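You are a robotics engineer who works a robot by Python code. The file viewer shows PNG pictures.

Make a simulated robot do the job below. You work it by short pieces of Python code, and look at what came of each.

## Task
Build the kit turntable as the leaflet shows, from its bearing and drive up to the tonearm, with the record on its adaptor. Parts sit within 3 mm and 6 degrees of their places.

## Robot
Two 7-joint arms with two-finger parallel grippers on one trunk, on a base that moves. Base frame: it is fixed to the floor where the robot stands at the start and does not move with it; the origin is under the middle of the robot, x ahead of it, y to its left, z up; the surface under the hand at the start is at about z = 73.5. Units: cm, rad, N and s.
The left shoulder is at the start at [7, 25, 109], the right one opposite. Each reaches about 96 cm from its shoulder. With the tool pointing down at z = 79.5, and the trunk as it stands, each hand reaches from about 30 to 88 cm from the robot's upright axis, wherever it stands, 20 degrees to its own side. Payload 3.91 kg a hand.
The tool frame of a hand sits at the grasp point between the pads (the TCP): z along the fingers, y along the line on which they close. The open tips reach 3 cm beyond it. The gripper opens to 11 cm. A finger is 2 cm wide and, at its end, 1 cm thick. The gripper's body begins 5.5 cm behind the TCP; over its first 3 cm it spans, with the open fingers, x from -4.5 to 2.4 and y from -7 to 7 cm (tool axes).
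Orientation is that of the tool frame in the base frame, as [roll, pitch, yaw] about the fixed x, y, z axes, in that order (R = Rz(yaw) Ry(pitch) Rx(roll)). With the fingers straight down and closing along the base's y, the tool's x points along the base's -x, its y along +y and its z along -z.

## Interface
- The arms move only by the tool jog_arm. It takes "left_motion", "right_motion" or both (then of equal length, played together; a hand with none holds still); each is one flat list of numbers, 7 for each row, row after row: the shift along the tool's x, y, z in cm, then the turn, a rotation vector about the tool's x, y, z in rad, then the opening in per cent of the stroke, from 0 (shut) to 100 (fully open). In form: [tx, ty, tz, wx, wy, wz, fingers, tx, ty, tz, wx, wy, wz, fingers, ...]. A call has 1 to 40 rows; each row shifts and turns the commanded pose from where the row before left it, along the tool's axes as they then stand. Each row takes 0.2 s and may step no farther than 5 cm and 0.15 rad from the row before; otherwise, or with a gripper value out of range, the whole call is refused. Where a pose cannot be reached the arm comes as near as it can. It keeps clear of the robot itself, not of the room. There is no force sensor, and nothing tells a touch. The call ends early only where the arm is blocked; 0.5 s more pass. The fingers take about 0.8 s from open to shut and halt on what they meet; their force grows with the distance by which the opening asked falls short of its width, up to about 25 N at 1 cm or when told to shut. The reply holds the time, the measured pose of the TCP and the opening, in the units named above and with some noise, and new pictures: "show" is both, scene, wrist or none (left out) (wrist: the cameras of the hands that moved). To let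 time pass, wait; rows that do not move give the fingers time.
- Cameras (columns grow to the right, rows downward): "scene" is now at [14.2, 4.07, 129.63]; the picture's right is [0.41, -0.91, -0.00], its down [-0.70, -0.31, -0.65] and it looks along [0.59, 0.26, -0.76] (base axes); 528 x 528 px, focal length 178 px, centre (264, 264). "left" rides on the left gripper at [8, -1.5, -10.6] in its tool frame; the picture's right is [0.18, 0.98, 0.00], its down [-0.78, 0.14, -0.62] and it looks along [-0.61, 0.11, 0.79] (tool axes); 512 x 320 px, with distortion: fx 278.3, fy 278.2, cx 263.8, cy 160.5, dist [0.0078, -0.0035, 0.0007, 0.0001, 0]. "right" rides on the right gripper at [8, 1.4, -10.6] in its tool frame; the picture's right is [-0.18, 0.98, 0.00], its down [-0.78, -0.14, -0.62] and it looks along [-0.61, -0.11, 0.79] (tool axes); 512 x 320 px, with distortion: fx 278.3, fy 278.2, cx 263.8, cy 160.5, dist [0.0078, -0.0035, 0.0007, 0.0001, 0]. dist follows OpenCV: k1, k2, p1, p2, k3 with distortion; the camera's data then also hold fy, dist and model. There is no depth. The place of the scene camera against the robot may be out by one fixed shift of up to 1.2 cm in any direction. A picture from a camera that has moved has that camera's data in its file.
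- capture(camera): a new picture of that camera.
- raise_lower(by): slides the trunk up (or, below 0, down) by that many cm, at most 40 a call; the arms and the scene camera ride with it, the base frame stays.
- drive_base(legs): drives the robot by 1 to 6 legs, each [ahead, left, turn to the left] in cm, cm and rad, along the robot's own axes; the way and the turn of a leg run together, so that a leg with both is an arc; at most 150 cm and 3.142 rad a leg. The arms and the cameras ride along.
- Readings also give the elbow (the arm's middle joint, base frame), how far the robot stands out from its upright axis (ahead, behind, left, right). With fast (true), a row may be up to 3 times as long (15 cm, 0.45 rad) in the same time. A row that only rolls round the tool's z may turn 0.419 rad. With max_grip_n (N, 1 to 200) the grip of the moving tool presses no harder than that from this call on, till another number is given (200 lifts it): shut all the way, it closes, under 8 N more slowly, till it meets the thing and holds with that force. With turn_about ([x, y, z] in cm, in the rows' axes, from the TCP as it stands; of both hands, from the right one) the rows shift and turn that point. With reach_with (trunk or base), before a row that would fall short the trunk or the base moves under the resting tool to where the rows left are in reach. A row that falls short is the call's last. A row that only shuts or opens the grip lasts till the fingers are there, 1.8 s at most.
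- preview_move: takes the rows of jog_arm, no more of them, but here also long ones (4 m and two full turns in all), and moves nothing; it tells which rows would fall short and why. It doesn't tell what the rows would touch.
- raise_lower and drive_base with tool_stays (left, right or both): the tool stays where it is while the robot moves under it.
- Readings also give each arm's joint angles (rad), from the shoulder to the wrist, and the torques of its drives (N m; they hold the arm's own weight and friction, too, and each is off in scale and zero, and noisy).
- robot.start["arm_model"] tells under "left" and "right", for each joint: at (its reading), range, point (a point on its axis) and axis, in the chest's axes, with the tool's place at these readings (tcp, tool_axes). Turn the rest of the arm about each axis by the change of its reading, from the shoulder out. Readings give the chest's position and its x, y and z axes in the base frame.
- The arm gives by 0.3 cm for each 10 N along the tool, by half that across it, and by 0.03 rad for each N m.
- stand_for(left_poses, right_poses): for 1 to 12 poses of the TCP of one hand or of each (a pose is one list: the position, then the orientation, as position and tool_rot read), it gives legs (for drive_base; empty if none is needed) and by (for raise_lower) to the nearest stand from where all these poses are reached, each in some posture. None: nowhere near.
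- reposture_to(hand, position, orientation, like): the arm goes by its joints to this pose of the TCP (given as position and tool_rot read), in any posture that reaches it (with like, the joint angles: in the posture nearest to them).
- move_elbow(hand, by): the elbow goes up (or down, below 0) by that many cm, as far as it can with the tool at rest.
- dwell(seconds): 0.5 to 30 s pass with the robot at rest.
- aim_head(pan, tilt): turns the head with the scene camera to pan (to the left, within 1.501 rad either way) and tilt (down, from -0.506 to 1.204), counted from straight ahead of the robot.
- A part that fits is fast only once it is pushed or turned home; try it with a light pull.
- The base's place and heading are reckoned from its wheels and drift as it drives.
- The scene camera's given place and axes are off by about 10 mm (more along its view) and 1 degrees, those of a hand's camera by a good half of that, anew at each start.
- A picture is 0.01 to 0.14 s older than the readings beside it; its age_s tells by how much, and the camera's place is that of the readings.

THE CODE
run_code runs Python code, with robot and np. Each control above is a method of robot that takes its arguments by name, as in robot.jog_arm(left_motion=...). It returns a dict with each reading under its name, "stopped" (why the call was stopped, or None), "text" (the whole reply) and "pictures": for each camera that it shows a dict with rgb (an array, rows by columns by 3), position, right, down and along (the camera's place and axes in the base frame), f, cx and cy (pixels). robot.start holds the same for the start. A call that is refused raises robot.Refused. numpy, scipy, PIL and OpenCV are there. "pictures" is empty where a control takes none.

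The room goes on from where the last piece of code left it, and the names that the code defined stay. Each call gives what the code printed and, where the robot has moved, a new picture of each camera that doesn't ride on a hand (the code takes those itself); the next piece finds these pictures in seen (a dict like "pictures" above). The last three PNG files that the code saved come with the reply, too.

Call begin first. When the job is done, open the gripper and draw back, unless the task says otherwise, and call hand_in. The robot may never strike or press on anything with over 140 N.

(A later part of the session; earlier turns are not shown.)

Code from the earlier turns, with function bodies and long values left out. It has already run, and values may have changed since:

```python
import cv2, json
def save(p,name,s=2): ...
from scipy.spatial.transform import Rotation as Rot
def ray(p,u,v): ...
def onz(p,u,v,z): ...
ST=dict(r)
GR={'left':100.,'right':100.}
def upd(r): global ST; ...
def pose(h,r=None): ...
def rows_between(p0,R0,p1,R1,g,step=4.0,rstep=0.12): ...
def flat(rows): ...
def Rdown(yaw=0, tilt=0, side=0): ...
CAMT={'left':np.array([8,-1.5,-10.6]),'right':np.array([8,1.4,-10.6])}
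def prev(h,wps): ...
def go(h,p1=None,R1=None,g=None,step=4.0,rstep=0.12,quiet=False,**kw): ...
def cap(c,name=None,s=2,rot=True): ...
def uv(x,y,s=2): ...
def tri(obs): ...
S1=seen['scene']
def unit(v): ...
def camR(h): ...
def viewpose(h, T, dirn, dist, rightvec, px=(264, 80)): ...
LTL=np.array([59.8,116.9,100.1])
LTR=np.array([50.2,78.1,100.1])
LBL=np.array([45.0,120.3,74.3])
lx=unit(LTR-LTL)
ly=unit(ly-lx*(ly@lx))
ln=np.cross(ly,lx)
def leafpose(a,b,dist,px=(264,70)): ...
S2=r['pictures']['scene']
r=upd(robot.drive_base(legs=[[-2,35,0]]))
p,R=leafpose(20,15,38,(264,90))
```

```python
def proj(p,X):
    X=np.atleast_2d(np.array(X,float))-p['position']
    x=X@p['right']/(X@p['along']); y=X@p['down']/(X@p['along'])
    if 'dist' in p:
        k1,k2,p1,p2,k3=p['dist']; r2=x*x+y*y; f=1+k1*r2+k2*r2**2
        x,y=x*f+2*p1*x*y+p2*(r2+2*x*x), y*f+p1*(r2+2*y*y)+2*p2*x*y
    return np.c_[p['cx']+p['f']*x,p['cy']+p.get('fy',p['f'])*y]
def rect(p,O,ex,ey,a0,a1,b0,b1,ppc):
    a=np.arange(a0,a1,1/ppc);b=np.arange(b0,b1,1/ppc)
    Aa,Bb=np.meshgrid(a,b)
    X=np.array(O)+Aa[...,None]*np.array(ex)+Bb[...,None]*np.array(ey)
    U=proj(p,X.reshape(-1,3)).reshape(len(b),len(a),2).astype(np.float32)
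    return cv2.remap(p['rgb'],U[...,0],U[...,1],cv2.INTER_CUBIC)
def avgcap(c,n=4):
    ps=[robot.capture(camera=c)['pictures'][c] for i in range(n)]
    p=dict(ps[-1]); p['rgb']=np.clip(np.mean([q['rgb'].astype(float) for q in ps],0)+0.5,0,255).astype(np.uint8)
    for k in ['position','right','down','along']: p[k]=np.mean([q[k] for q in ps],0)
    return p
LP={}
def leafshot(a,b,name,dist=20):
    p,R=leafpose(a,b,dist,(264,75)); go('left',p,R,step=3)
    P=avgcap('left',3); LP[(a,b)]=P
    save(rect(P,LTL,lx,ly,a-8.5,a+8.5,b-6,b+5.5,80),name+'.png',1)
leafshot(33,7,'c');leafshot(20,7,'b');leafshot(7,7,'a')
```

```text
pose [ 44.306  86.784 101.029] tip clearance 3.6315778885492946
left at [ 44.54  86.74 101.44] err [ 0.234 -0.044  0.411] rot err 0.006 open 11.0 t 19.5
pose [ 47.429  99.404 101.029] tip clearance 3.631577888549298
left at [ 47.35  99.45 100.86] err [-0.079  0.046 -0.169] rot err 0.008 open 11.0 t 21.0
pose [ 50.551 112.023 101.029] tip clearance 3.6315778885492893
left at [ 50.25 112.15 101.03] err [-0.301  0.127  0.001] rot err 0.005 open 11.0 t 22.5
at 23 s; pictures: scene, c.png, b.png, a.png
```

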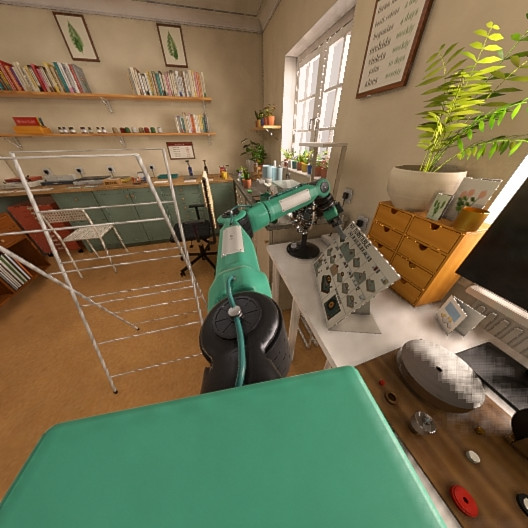

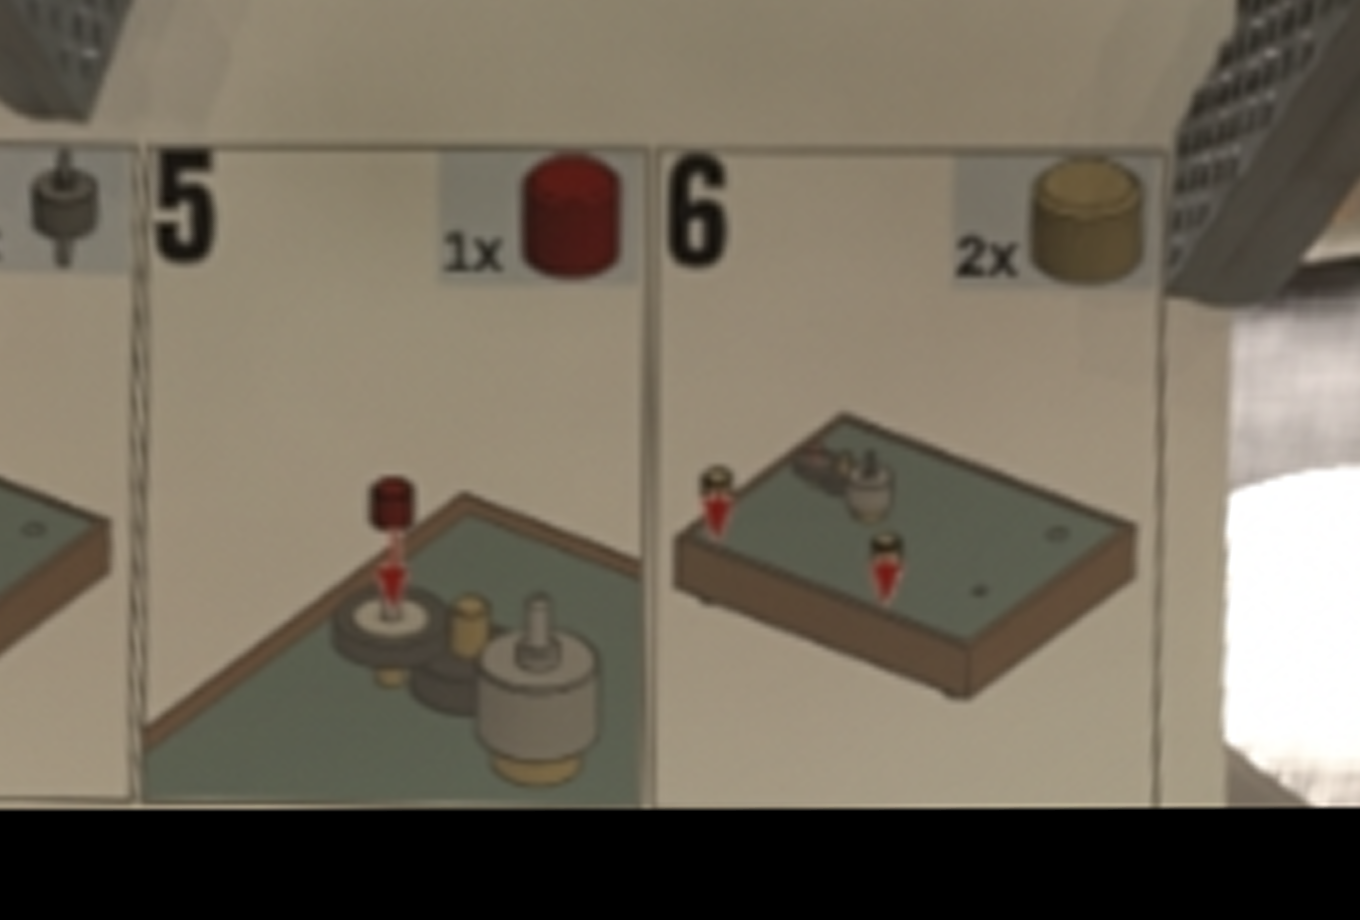

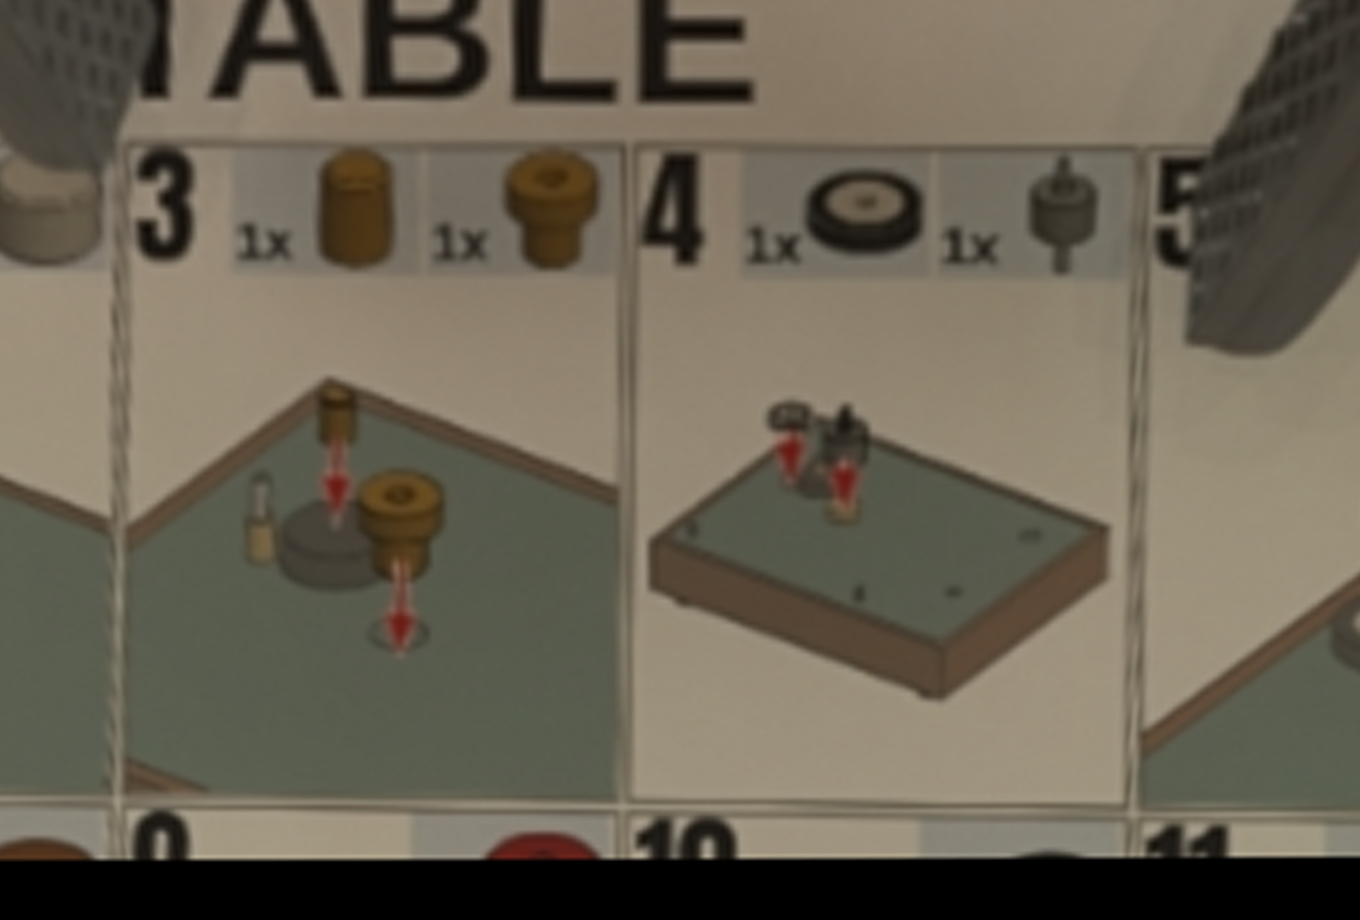

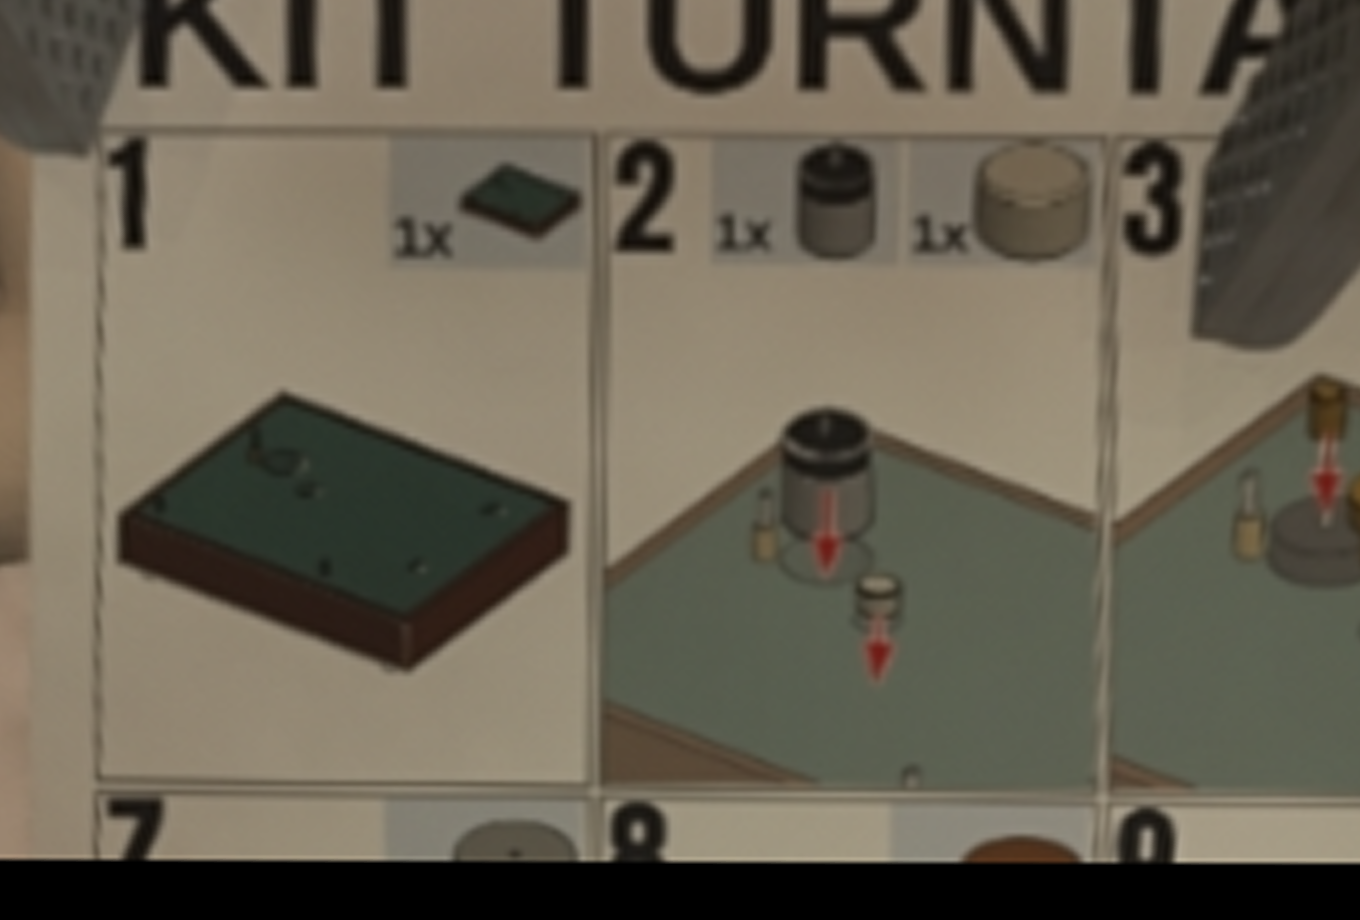

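```python
leafshot(7,15.5,'a');leafshot(20,15.5,'b');leafshot(33,15.5,'c')
```

```text
pose [ 46.366 113.059  93.703] tip clearance 3.631577888549284
left at [ 46.61 113.15  93.65] err [ 0.244  0.091 -0.053] rot err 0.005 open 11.0 t 23.6
pose [ 43.244 100.439  93.703] tip clearance 3.6315778885492893
left at [ 43.27 100.18  93.87] err [ 0.026 -0.259  0.167] rot err 0.007 open 11.0 t 25.1
pose [40.121 87.82  93.703] tip clearance 3.6315778885492813
left at [40.15 88.04 93.63] err [ 0.029  0.22  -0.073] rot err 0.009 open 11.0 t 26.6
at 27 s; pictures: scene, a.png, b.png, c.png
```

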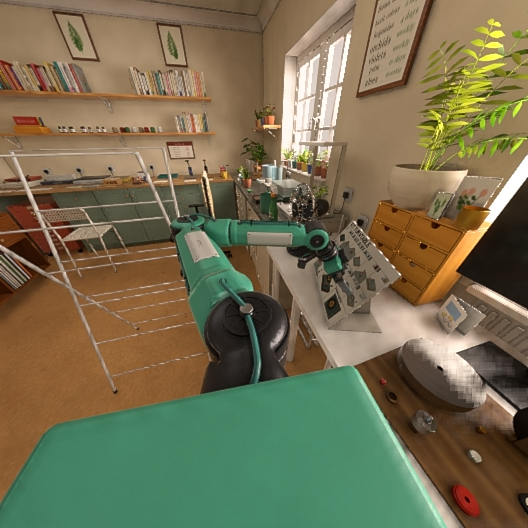

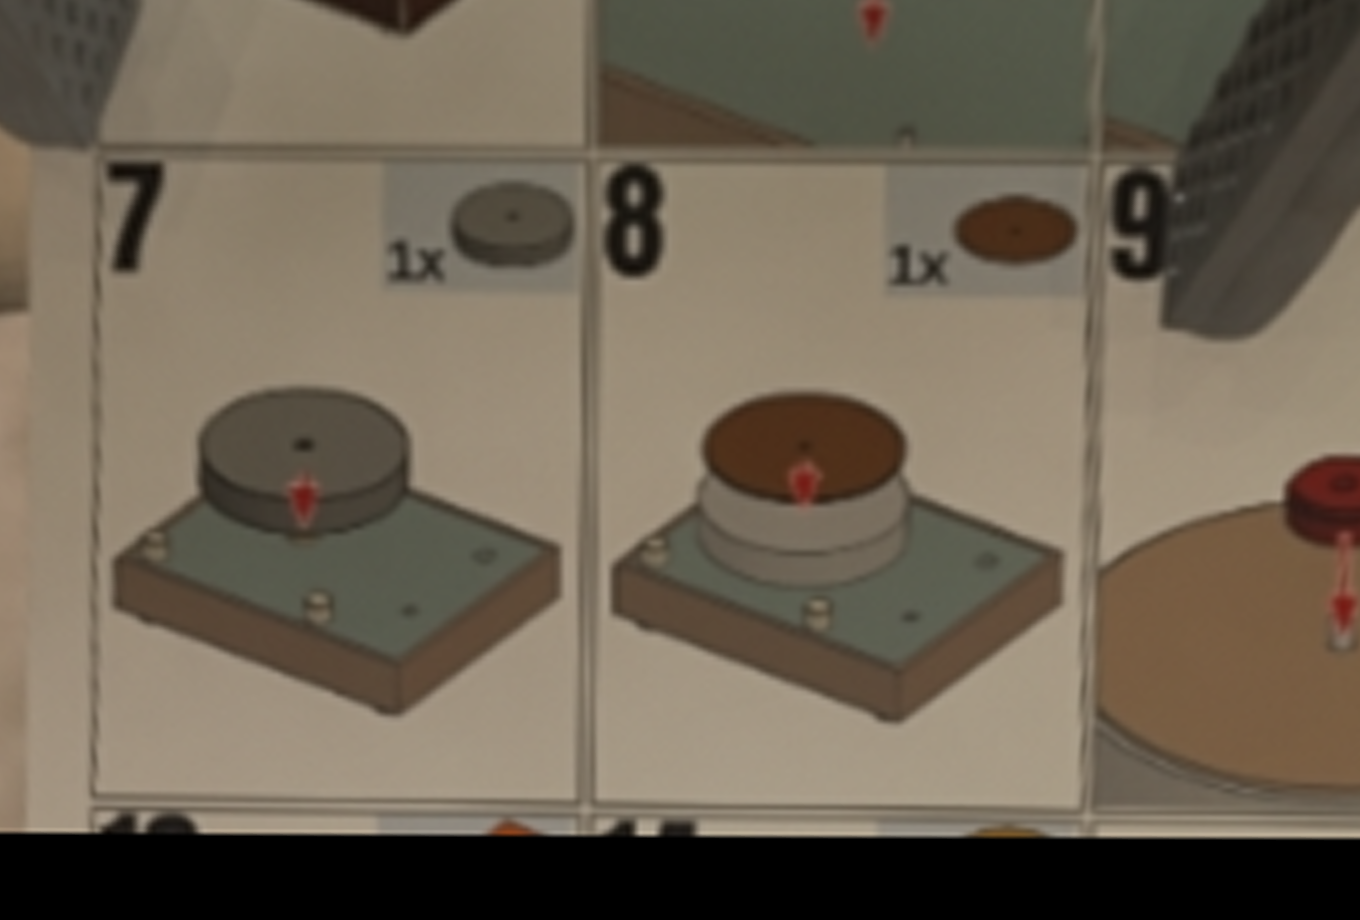

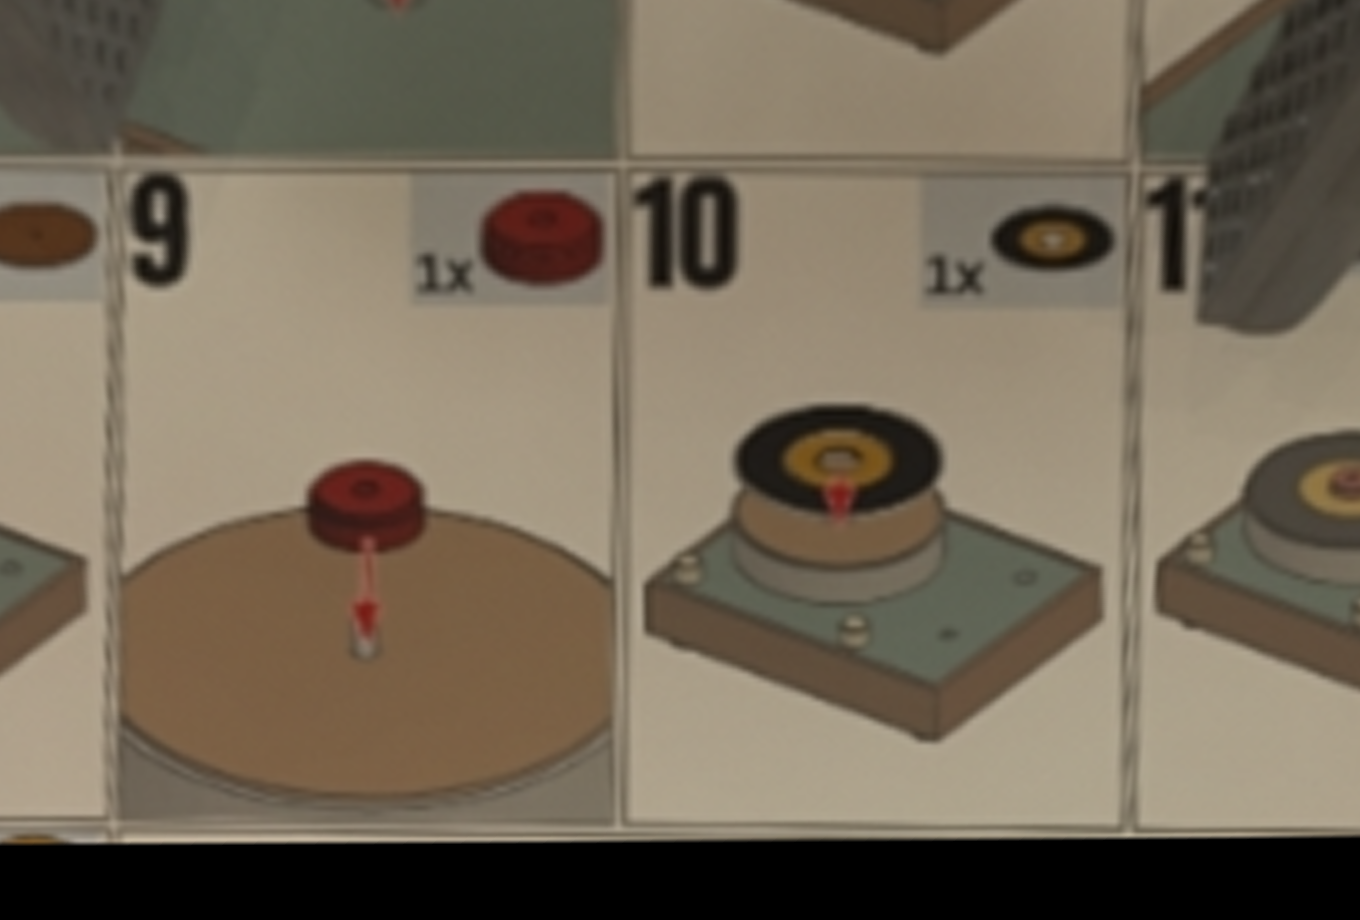

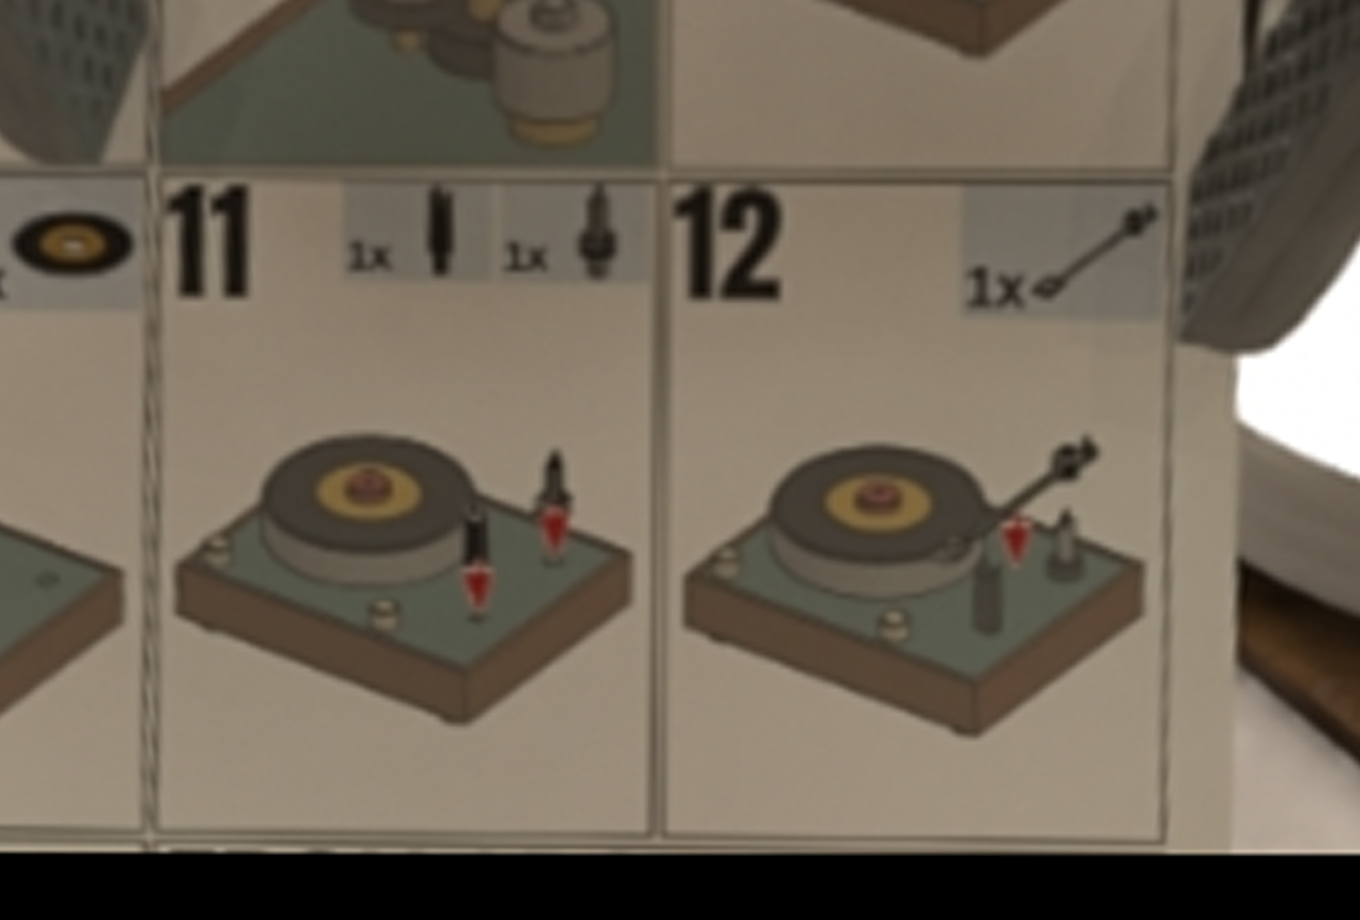

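```python
leafshot(33,24,'c');leafshot(20,24,'b');leafshot(7,24,'a')
```

```text
pose [35.936 88.855 86.378] tip clearance 3.631577888549294
left at [35.83 88.69 86.36] err [-0.106 -0.165 -0.018] rot err 0.003 open 11.0 t 27.5
pose [ 39.059 101.475  86.378] tip clearance 3.6315778885492906
left at [ 39.16 101.52  86.15] err [ 0.101  0.045 -0.228] rot err 0.006 open 11.0 t 29.0
pose [ 42.181 114.094  86.378] tip clearance 3.6315778885492835
left at [ 41.98 114.17  86.68] err [-0.201  0.076  0.302] rot err 0.004 open 11.0 t 30.4
at 30 s; pictures: scene, c.png, b.png, a.png
```

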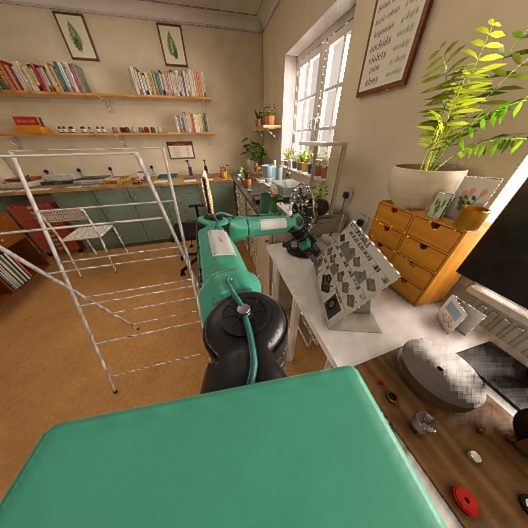

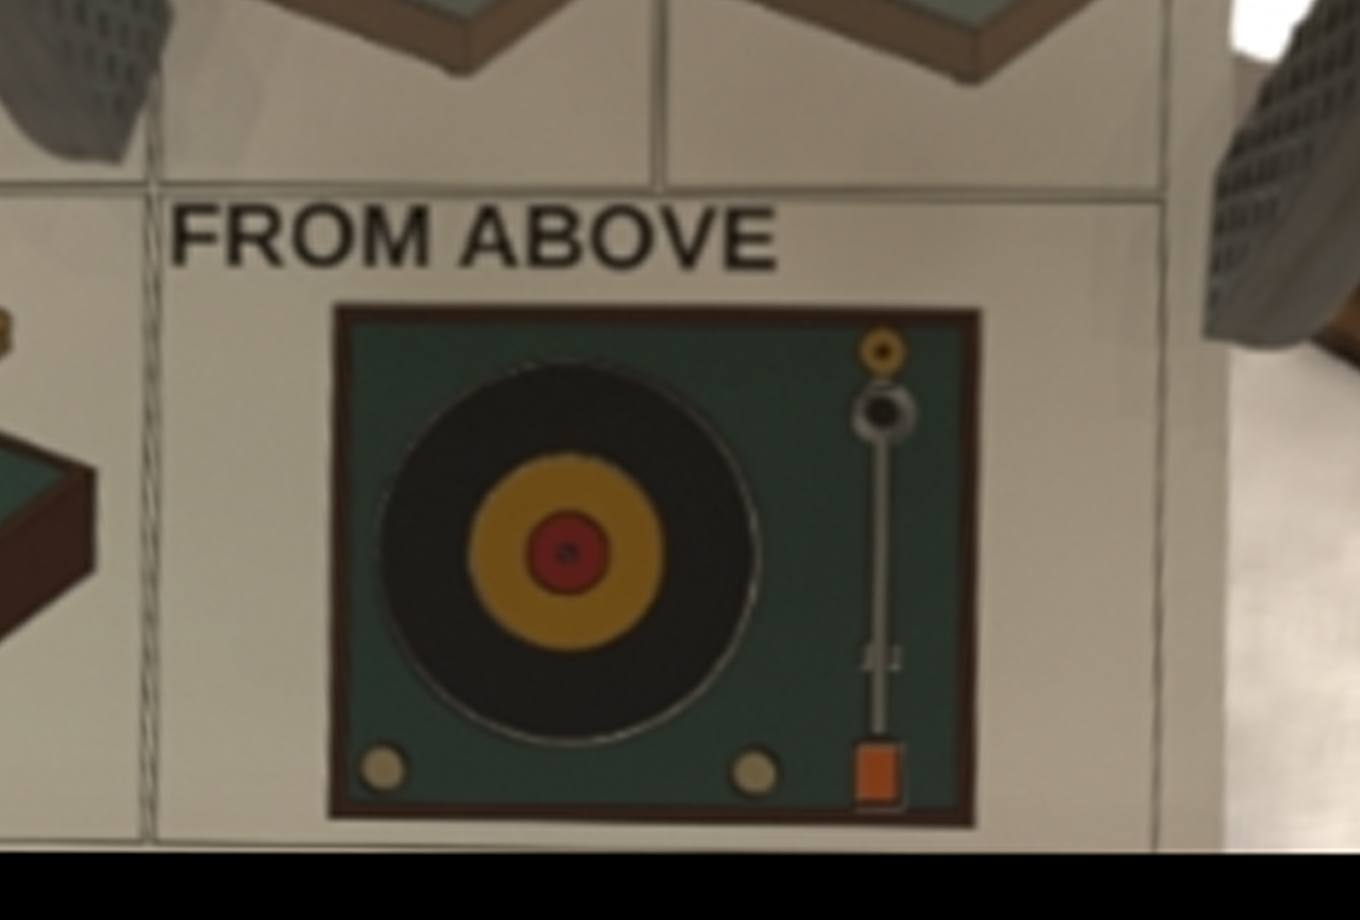

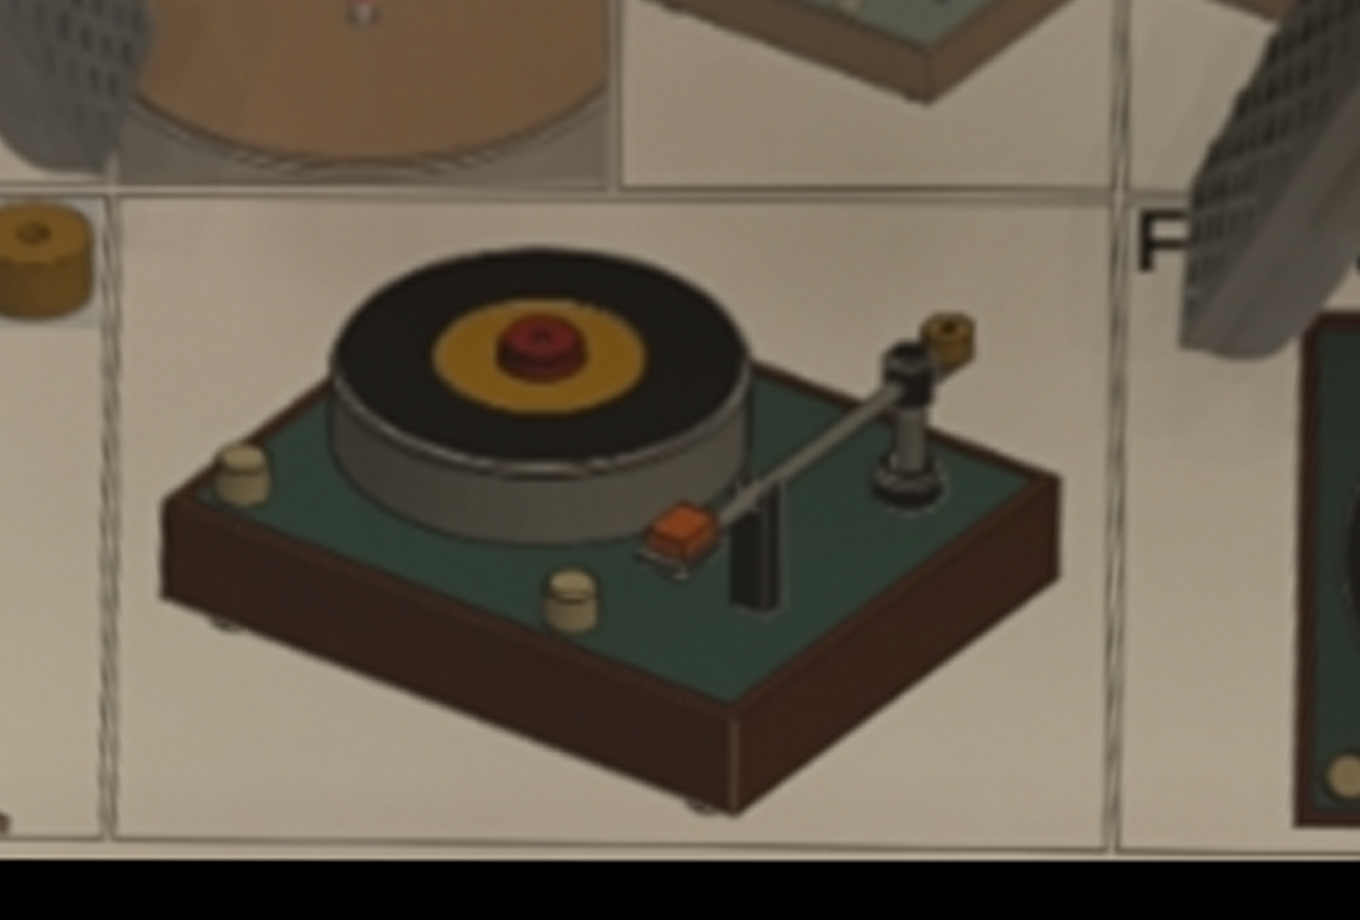

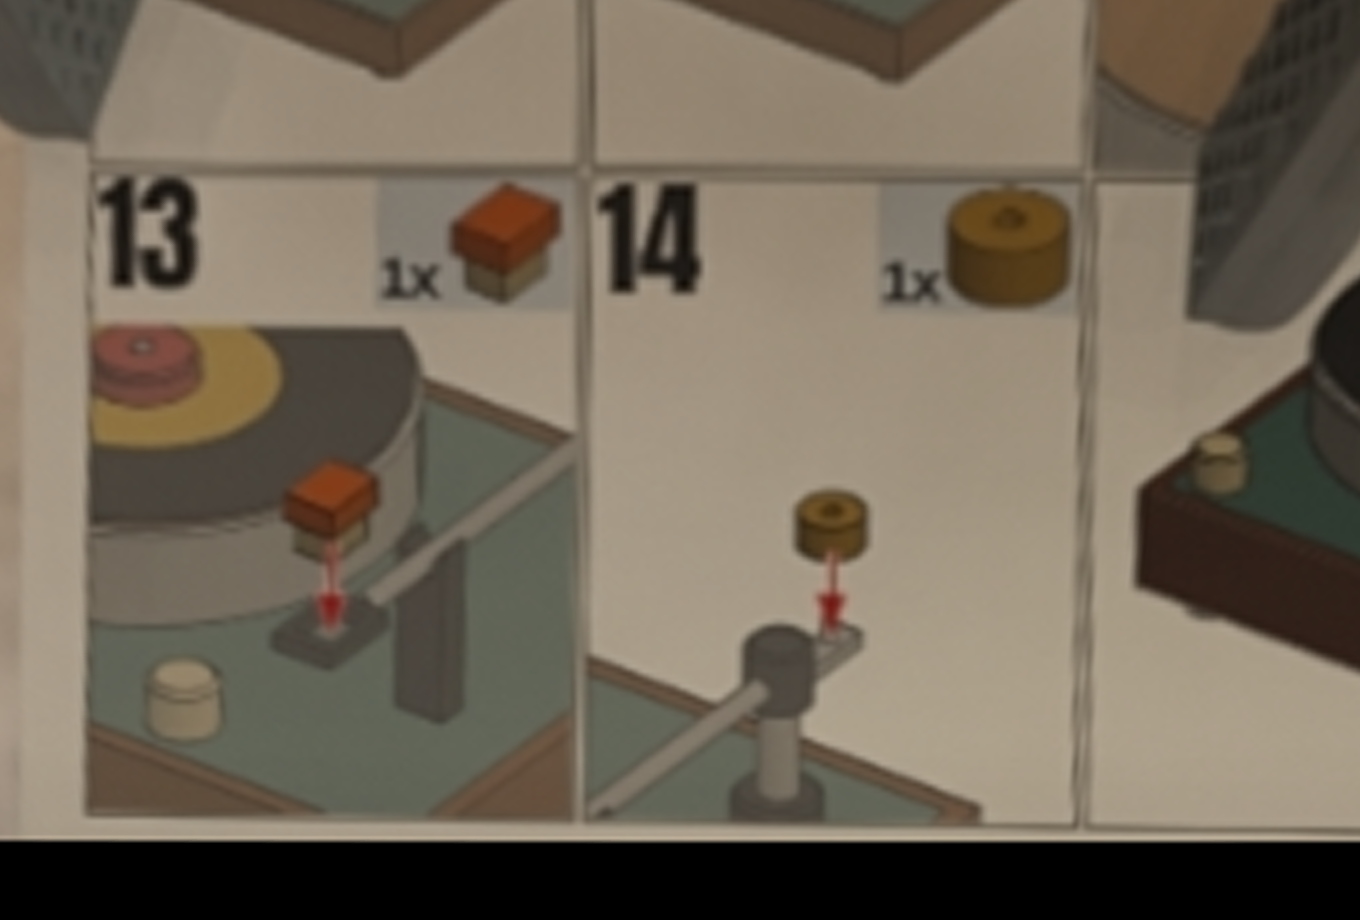

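```python
p,R=leafpose(20,15,38,(264,90))
go('left',[30,108,96],R)
go('left',[26,85,106],Rdown(0,0.5))
go('left',[40,68,110],Rdown(0,0.2))
print(ST['left_elbow'])
r=upd(robot.drive_base(legs=[[2,-22,0]])); print(r['text'])
r=upd(robot.aim_head(pan=0.1,tilt=0.9))
```

```text
pose [ 28.261 104.146 102.619] tip clearance 21.41329474362761
left at [ 30.06 107.9   95.96] err [ 0.06 -0.1  -0.04] rot err 0.009 open 11.0 t 31.8
left at [ 26.09  85.13 105.9 ] err [ 0.09  0.13 -0.1 ] rot err 0.007 open 11.0 t 33.6
left at [ 39.64  67.93 110.25] err [-0.36 -0.07  0.25] rot err 0.005 open 11.0 t 35.5
[22.19, 96.43, 110.09]
t: 37.9
left_position: [41.59, 46.3, 110.4]
left_tool_rot: [3.139, 0.203, 3.141]
left_opening: 11.0
left_joint angles: [1.438, 1.178, -0.787, 2.267, 1.78, -2.011, 1.089]
left_joint torques: [13.88, 1.72, 7.29, -2.01, -0.13, 0.03, 0.0]
left_elbow: [24.17, 75.0, 109.75]
right_position: [53.25, 15.92, 106.88]
right_tool_rot: [-3.14, -0.004, -3.142]
right_opening: 11.0
right_joint angles: [1.613, 0.213, -1.22, 1.637, -1.504, 1.927, -1.698]
right_joint torques: [25.09, -1.05, 5.51, -2.02, -0.17, -0.05, -0.06]
right_elbow: [46.63, -18.54, 112.94]
trunk travel left (down, up): [-54.2, 39.8]
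robot x, y, heading: [-0.14, 13.43, -0.0]
stands out: [57.7, 29.0, 69.8, 38.7]
chest position: [0.57, 13.42, 110.6]
chest axes: [[1.0, -0.0017, -0.0035], [0.0016, 1.0, -0.0017], [0.0035, 0.0017, 1.0]]
head pan, tilt: [1.401, 0.602]
at 40 s; pictures: scene
```

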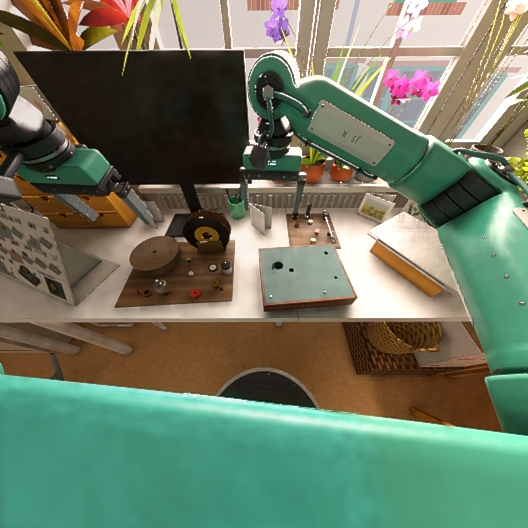

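```python
go('left',[52,46,100],Rdown(0,0))
X=[]
for i in range(6):
    r=upd(robot.dwell(seconds=0.5)); X.append(list(r['left_position'])+list(Rot.from_matrix(Rdown().T@pose('left')[1]).as_rotvec())+list(r['chest position'])+list(r['right_position']))
X=np.array(X); print(X)
for i in range(4):
    p=robot.capture(camera='left')['pictures']['left']; print(p['position'],p['right']*100,p['along']*100)
cap('left','a',3)
print(ST['text'])
```

```text
left at [52.07 46.25 99.84] err [ 0.07  0.25 -0.16] rot err 0.004 open 11.0 t 41.1
[[ 52.2    46.39   99.85    0.002  -0.     -0.002   0.46   13.49  109.87   53.31   15.82  106.87 ]
 [ 52.21   46.39   99.85    0.002  -0.     -0.002   0.47   13.49  109.87   53.31   15.83  106.86 ]
 [ 52.21   46.39   99.85    0.002  -0.     -0.002   0.47   13.49  109.87   53.31   15.83  106.86 ]
 [ 52.21   46.39   99.85    0.002  -0.     -0.002   0.47   13.49  109.87   53.31   15.83  106.86 ]
 [ 52.21   46.39   99.85    0.002  -0.     -0.002   0.47   13.49  109.87   53.31   15.83  106.86 ]
 [ 52.21   46.39   99.85    0.002  -0.     -0.002   0.47   13.49  109.87   53.31   15.83  106.86 ]]
[ 44.04  44.88 110.54] [-18.04  98.36  -0.21] [ 60.54  10.93 -78.83]
[ 44.04  44.88 110.54] [-18.04  98.36  -0.21] [ 60.54  10.93 -78.83]
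[ 44.04  44.88 110.54] [-18.04  98.36  -0.21] [ 60.54  10.93 -78.83]
[ 44.04  44.88 110.54] [-18.04  98.36  -0.21] [ 60.54  10.93 -78.83]
t: 44.2
left_position: [52.21, 46.39, 99.85]
left_tool_rot: [-3.14, 0.0, -3.14]
left_opening: 11.0
left_joint angles: [1.464, 1.072, -1.183, 1.965, 1.635, -1.859, 0.895]
left_joint torques: [18.99, 2.22, 9.4, 0.48, 0.07, -0.14, -0.03]
left_elbow: [27.89, 72.42, 108.49]
right_position: [53.31, 15.83, 106.86]
right_tool_rot: [-3.14, -0.004, -3.142]
right_opening: 11.0
right_joint angles: [1.623, 0.209, -1.213, 1.63, -1.496, 1.936, -1.698]
right_joint torques: [24.65, -1.17, 5.37, -2.14, -0.23, -0.19, -0.06]
right_elbow: [46.49, -18.22, 112.55]
trunk travel left (down, up): [-53.4, 40.6]
robot x, y, heading: [-0.14, 13.44, -0.0]
stands out: [57.7, 29.0, 67.5, 38.6]
chest position: [0.47, 13.49, 109.87]
chest axes: [[1.0, -0.0016, -0.004], [0.0016, 1.0, -0.0014], [0.004, 0.0014, 1.0]]
head pan, tilt: [0.099, 0.902]
at 44 s; pictures: scene, a.png
```

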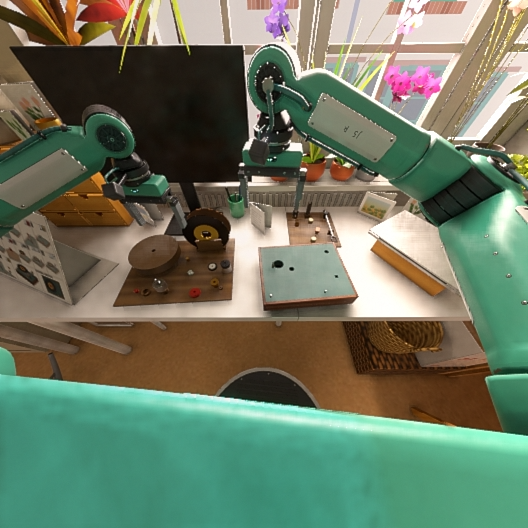

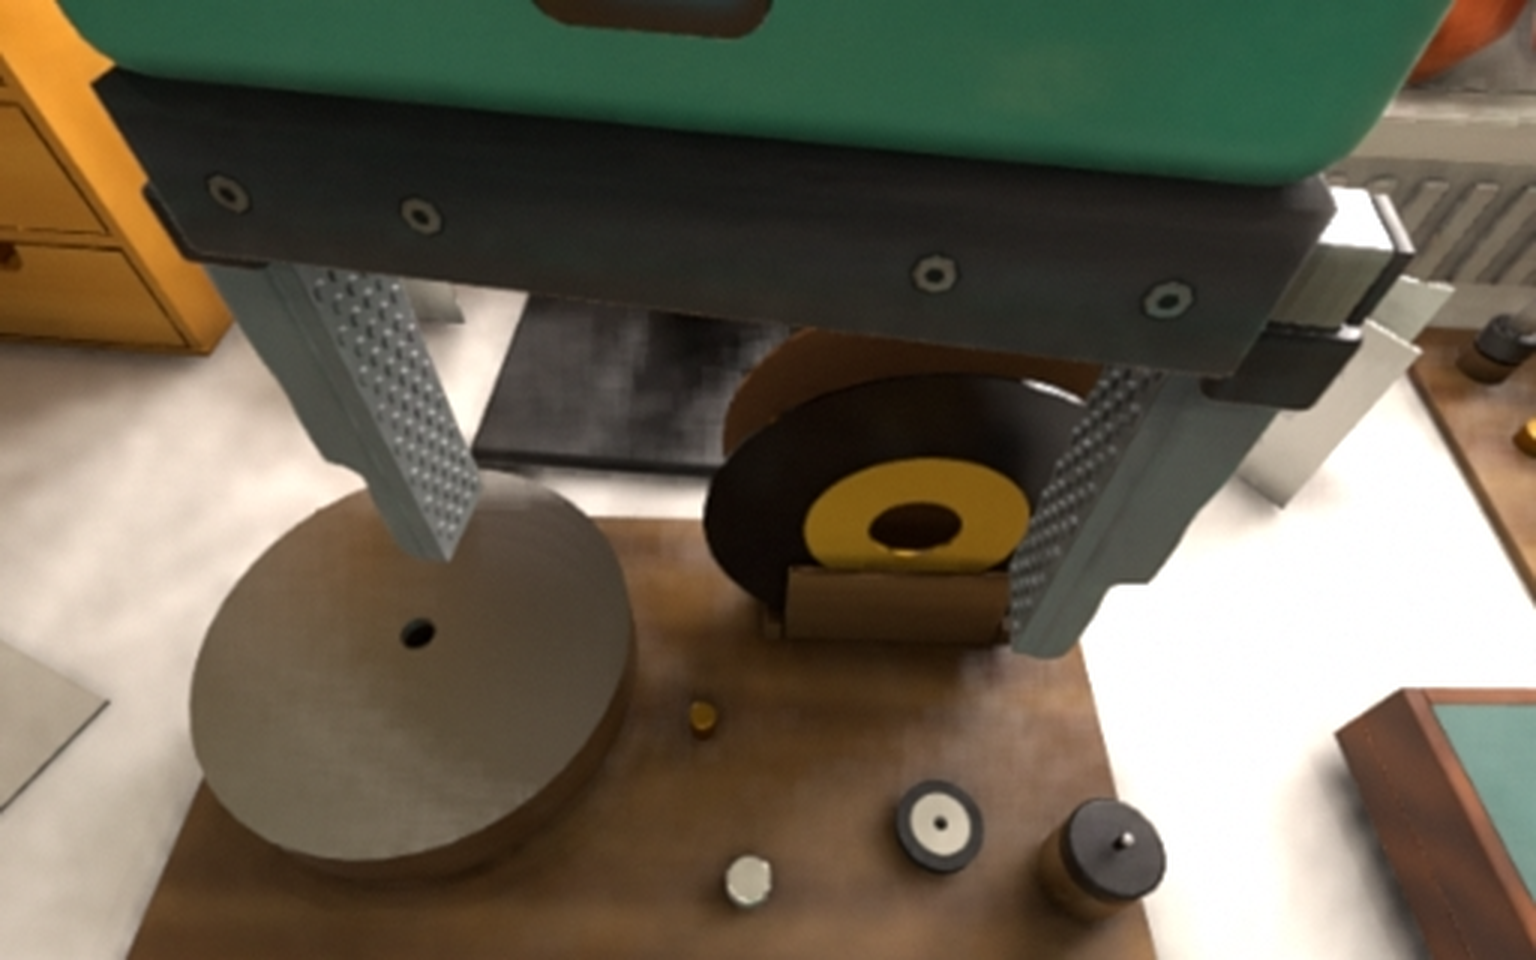

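```python
import time
DB={'left':[],'right':[]}
def settle(s=0.5): return upd(robot.dwell(seconds=s))
def shot(h,n=2,name=None,s=2):
    settle()
    P=avgcap(h,n); P['tp'],P['tR']=pose(h); P['open']=ST[h+'_opening']; P['h']=h; P['base']=tuple(ST['robot x, y, heading'])
    P['q']=np.array(ST[h+'_joint angles'])
    DB[h].append(P); P['id']=len(DB[h])-1
    if name: save(np.ascontiguousarray(P['rgb'][::-1,::-1]),name+'.png',s)
    return P
def lookpose(h,T,dist,yaw=0,tilt=0,side=0,px=(264,80)):
    R=Rdown(yaw,tilt,side)
    v=R@camR(h)@unit([(px[0]-263.8)/278.3,(px[1]-160.5)/278.3,1])
    C=np.array(T,float)-v*dist
    return C-R@CAMT[h],R
def sheet(Ps,name,cols=2,s=1.5):
    ims=[p['rgb'][::-1,::-1][100:] for p in Ps]
    while len(ims)%cols: ims.append(ims[0]*0)
    im=np.vstack([np.hstack(ims[i:i+cols]) for i in range(0,len(ims),cols)])
    save(np.ascontiguousarray(im),name+'.png',s)
t0=time.time()
T=[48,46,75]
for (d,yaw,tilt,side) in [(32,0,0,0),(32,0.7,0,0),(32,-0.7,0,0),(32,-1.3,0,0),(30,0,0.45,0),(32,0,-0.3,0)]:
    p,R=lookpose('left',T,d,yaw,tilt,side); print(p)
    go('left',p,R); shot('left')
print(time.time()-t0)
sheet(DB['left'],'a')
```

```text
[44.328 45.374 94.119]
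left at [44.13 45.07 94.14] err [-0.198 -0.304  0.021] rot err 0.002 open 11.0 t 45.3
[45.595 43.155 94.119]
left at [45.72 43.06 94.16] err [ 0.125 -0.095  0.041] rot err 0.004 open 11.0 t 47.3
[44.788 47.887 94.119]
left at [44.77 47.9  94.24] err [-0.018  0.013  0.121] rot err 0.005 open 11.0 t 50.6
[46.414 49.371 94.119]
left at [46.44 49.39 94.21] err [0.026 0.019 0.091] rot err 0.004 open 11.0 t 52.6
[37.842 45.507 89.264]
left at [39.82 46.48 90.2 ] err [1.978 0.973 0.936] rot err 0.323 open 11.0 t 55.3
[50.142 45.374 94.351]
left at [50.32 45.34 94.2 ] err [ 0.178 -0.034 -0.151] rot err 0.007 open 11.0 t 57.7
30.350980520248413
at 58 s; pictures: scene, a.png
```

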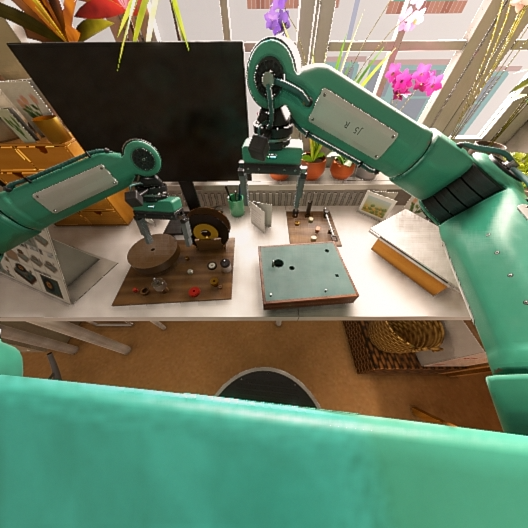

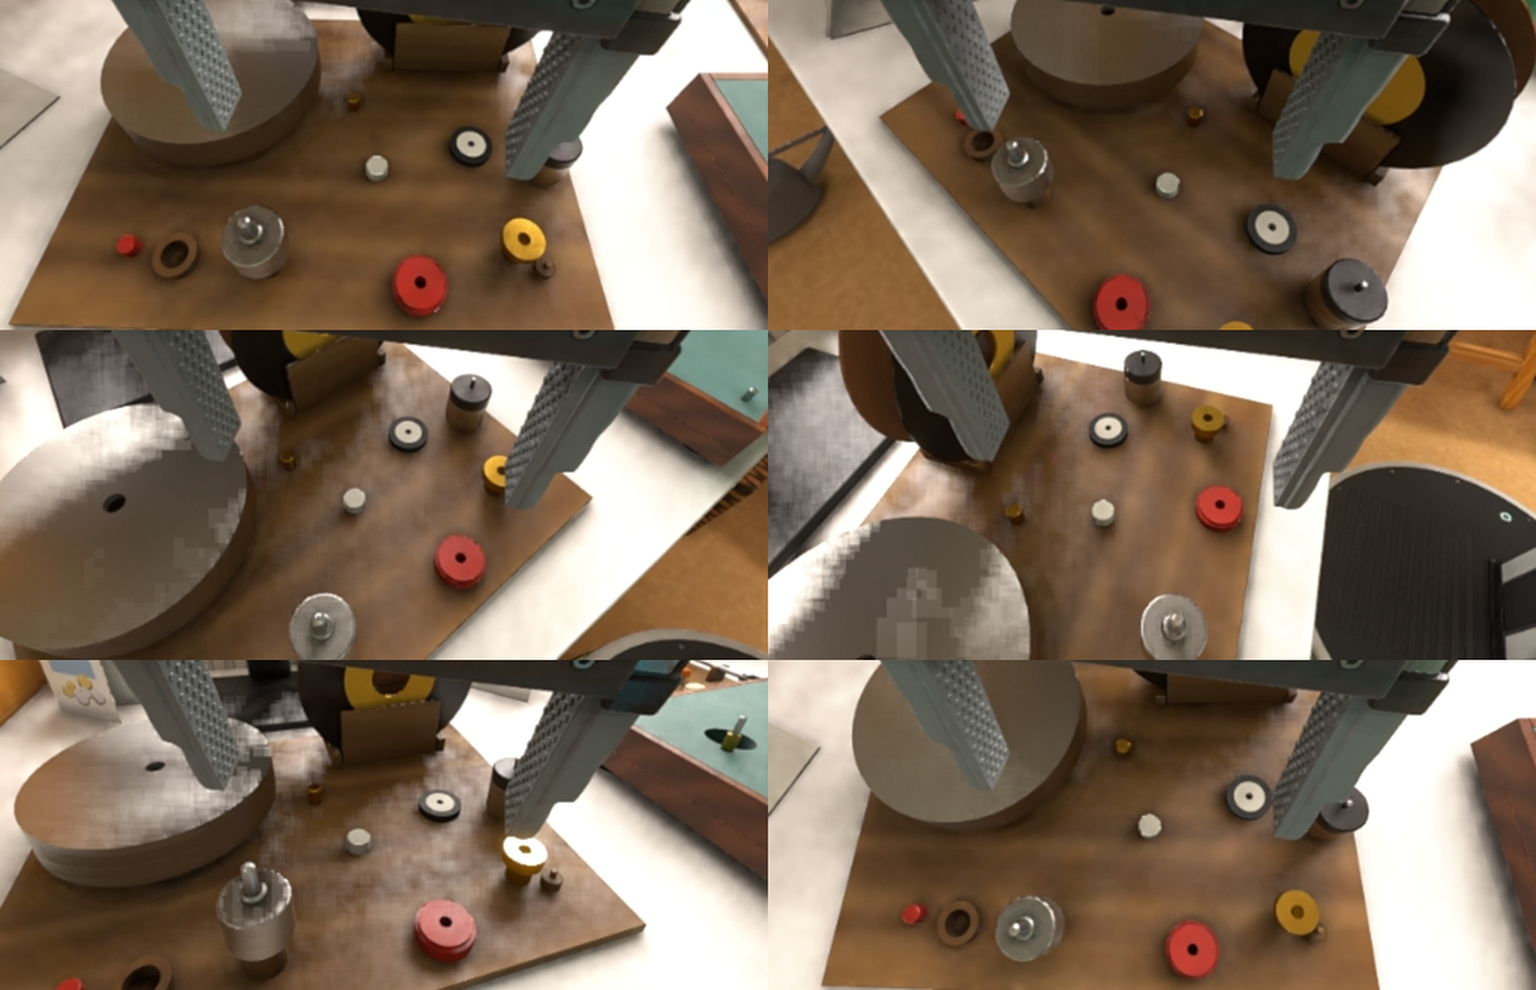

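```python
def go(h,p1=None,R1=None,g=None,step=4.0,rstep=0.12,quiet=True,**kw):
    p,R=pose(h)
    p1=p if p1 is None else np.array(p1,float); R1=R if R1 is None else R1
    if g is not None: GR[h]=float(g)
    rows=rows_between(p,R,p1,R1,GR[h],step,rstep)
    for i in range(0,len(rows),40):
        r=upd(robot.jog_arm(**{h+'_motion':flat(rows[i:i+40])},**kw))
        if r['stopped']: print('STOPPED',r['stopped']); break
    p,R=pose(h)
    e=np.linalg.norm(p-p1); er=np.linalg.norm(Rot.from_matrix(R.T@R1).as_rotvec())
    if not quiet or e>0.6 or er>0.03: print(h,'at',p,'err',p-p1,'rot err %.3f'%er,'open',ST[h+'_opening'],'t',ST['t'])
    if e>0.6 or er>0.03: print('   ',[l for l in r['text'].split('\n') if not l.startswith(('left_','right_','chest','head','stands','robot x','trunk'))], ST[h+'_joint angles'])
    return r
T=[55,5,78]
for (d,yaw,tilt,side) in [(34,0,0,0),(32,0.7,0,0),(32,1.4,0,0),(32,-0.6,0,0),(30,0.3,0.3,0),(32,0,-0.3,0)]:
    p,R=lookpose('right',T,d,yaw,tilt,side); print(p)
    go('right',p,R); shot('right')
sheet(DB['right'],'a')
```

```text
[50.59   5.813 98.977]
[51.746  3.151 97.119]
[53.702  1.49  97.119]
right at [53.1   1.95 97.31] err [-0.602  0.46   0.191] rot err 0.235 open 11.0 t 64.0
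    ['t: 64.0', 'right hand out of reach, approached as far as the arm can: row 5 (row 5: joint 7 at its end (1 is at the shoulder); short by 0.4 cm and 0.122 rad)', "right joints allow a turn about the tool's z of: [5.934, 0.0]"] [1.562, 0.6, -1.379, 1.899, -1.515, 1.749, -3.005]
[52.348  7.641 97.119]
[47.271  3.187 93.619]
[57.135  5.683 97.353]
at 73 s; pictures: scene, a.png
```

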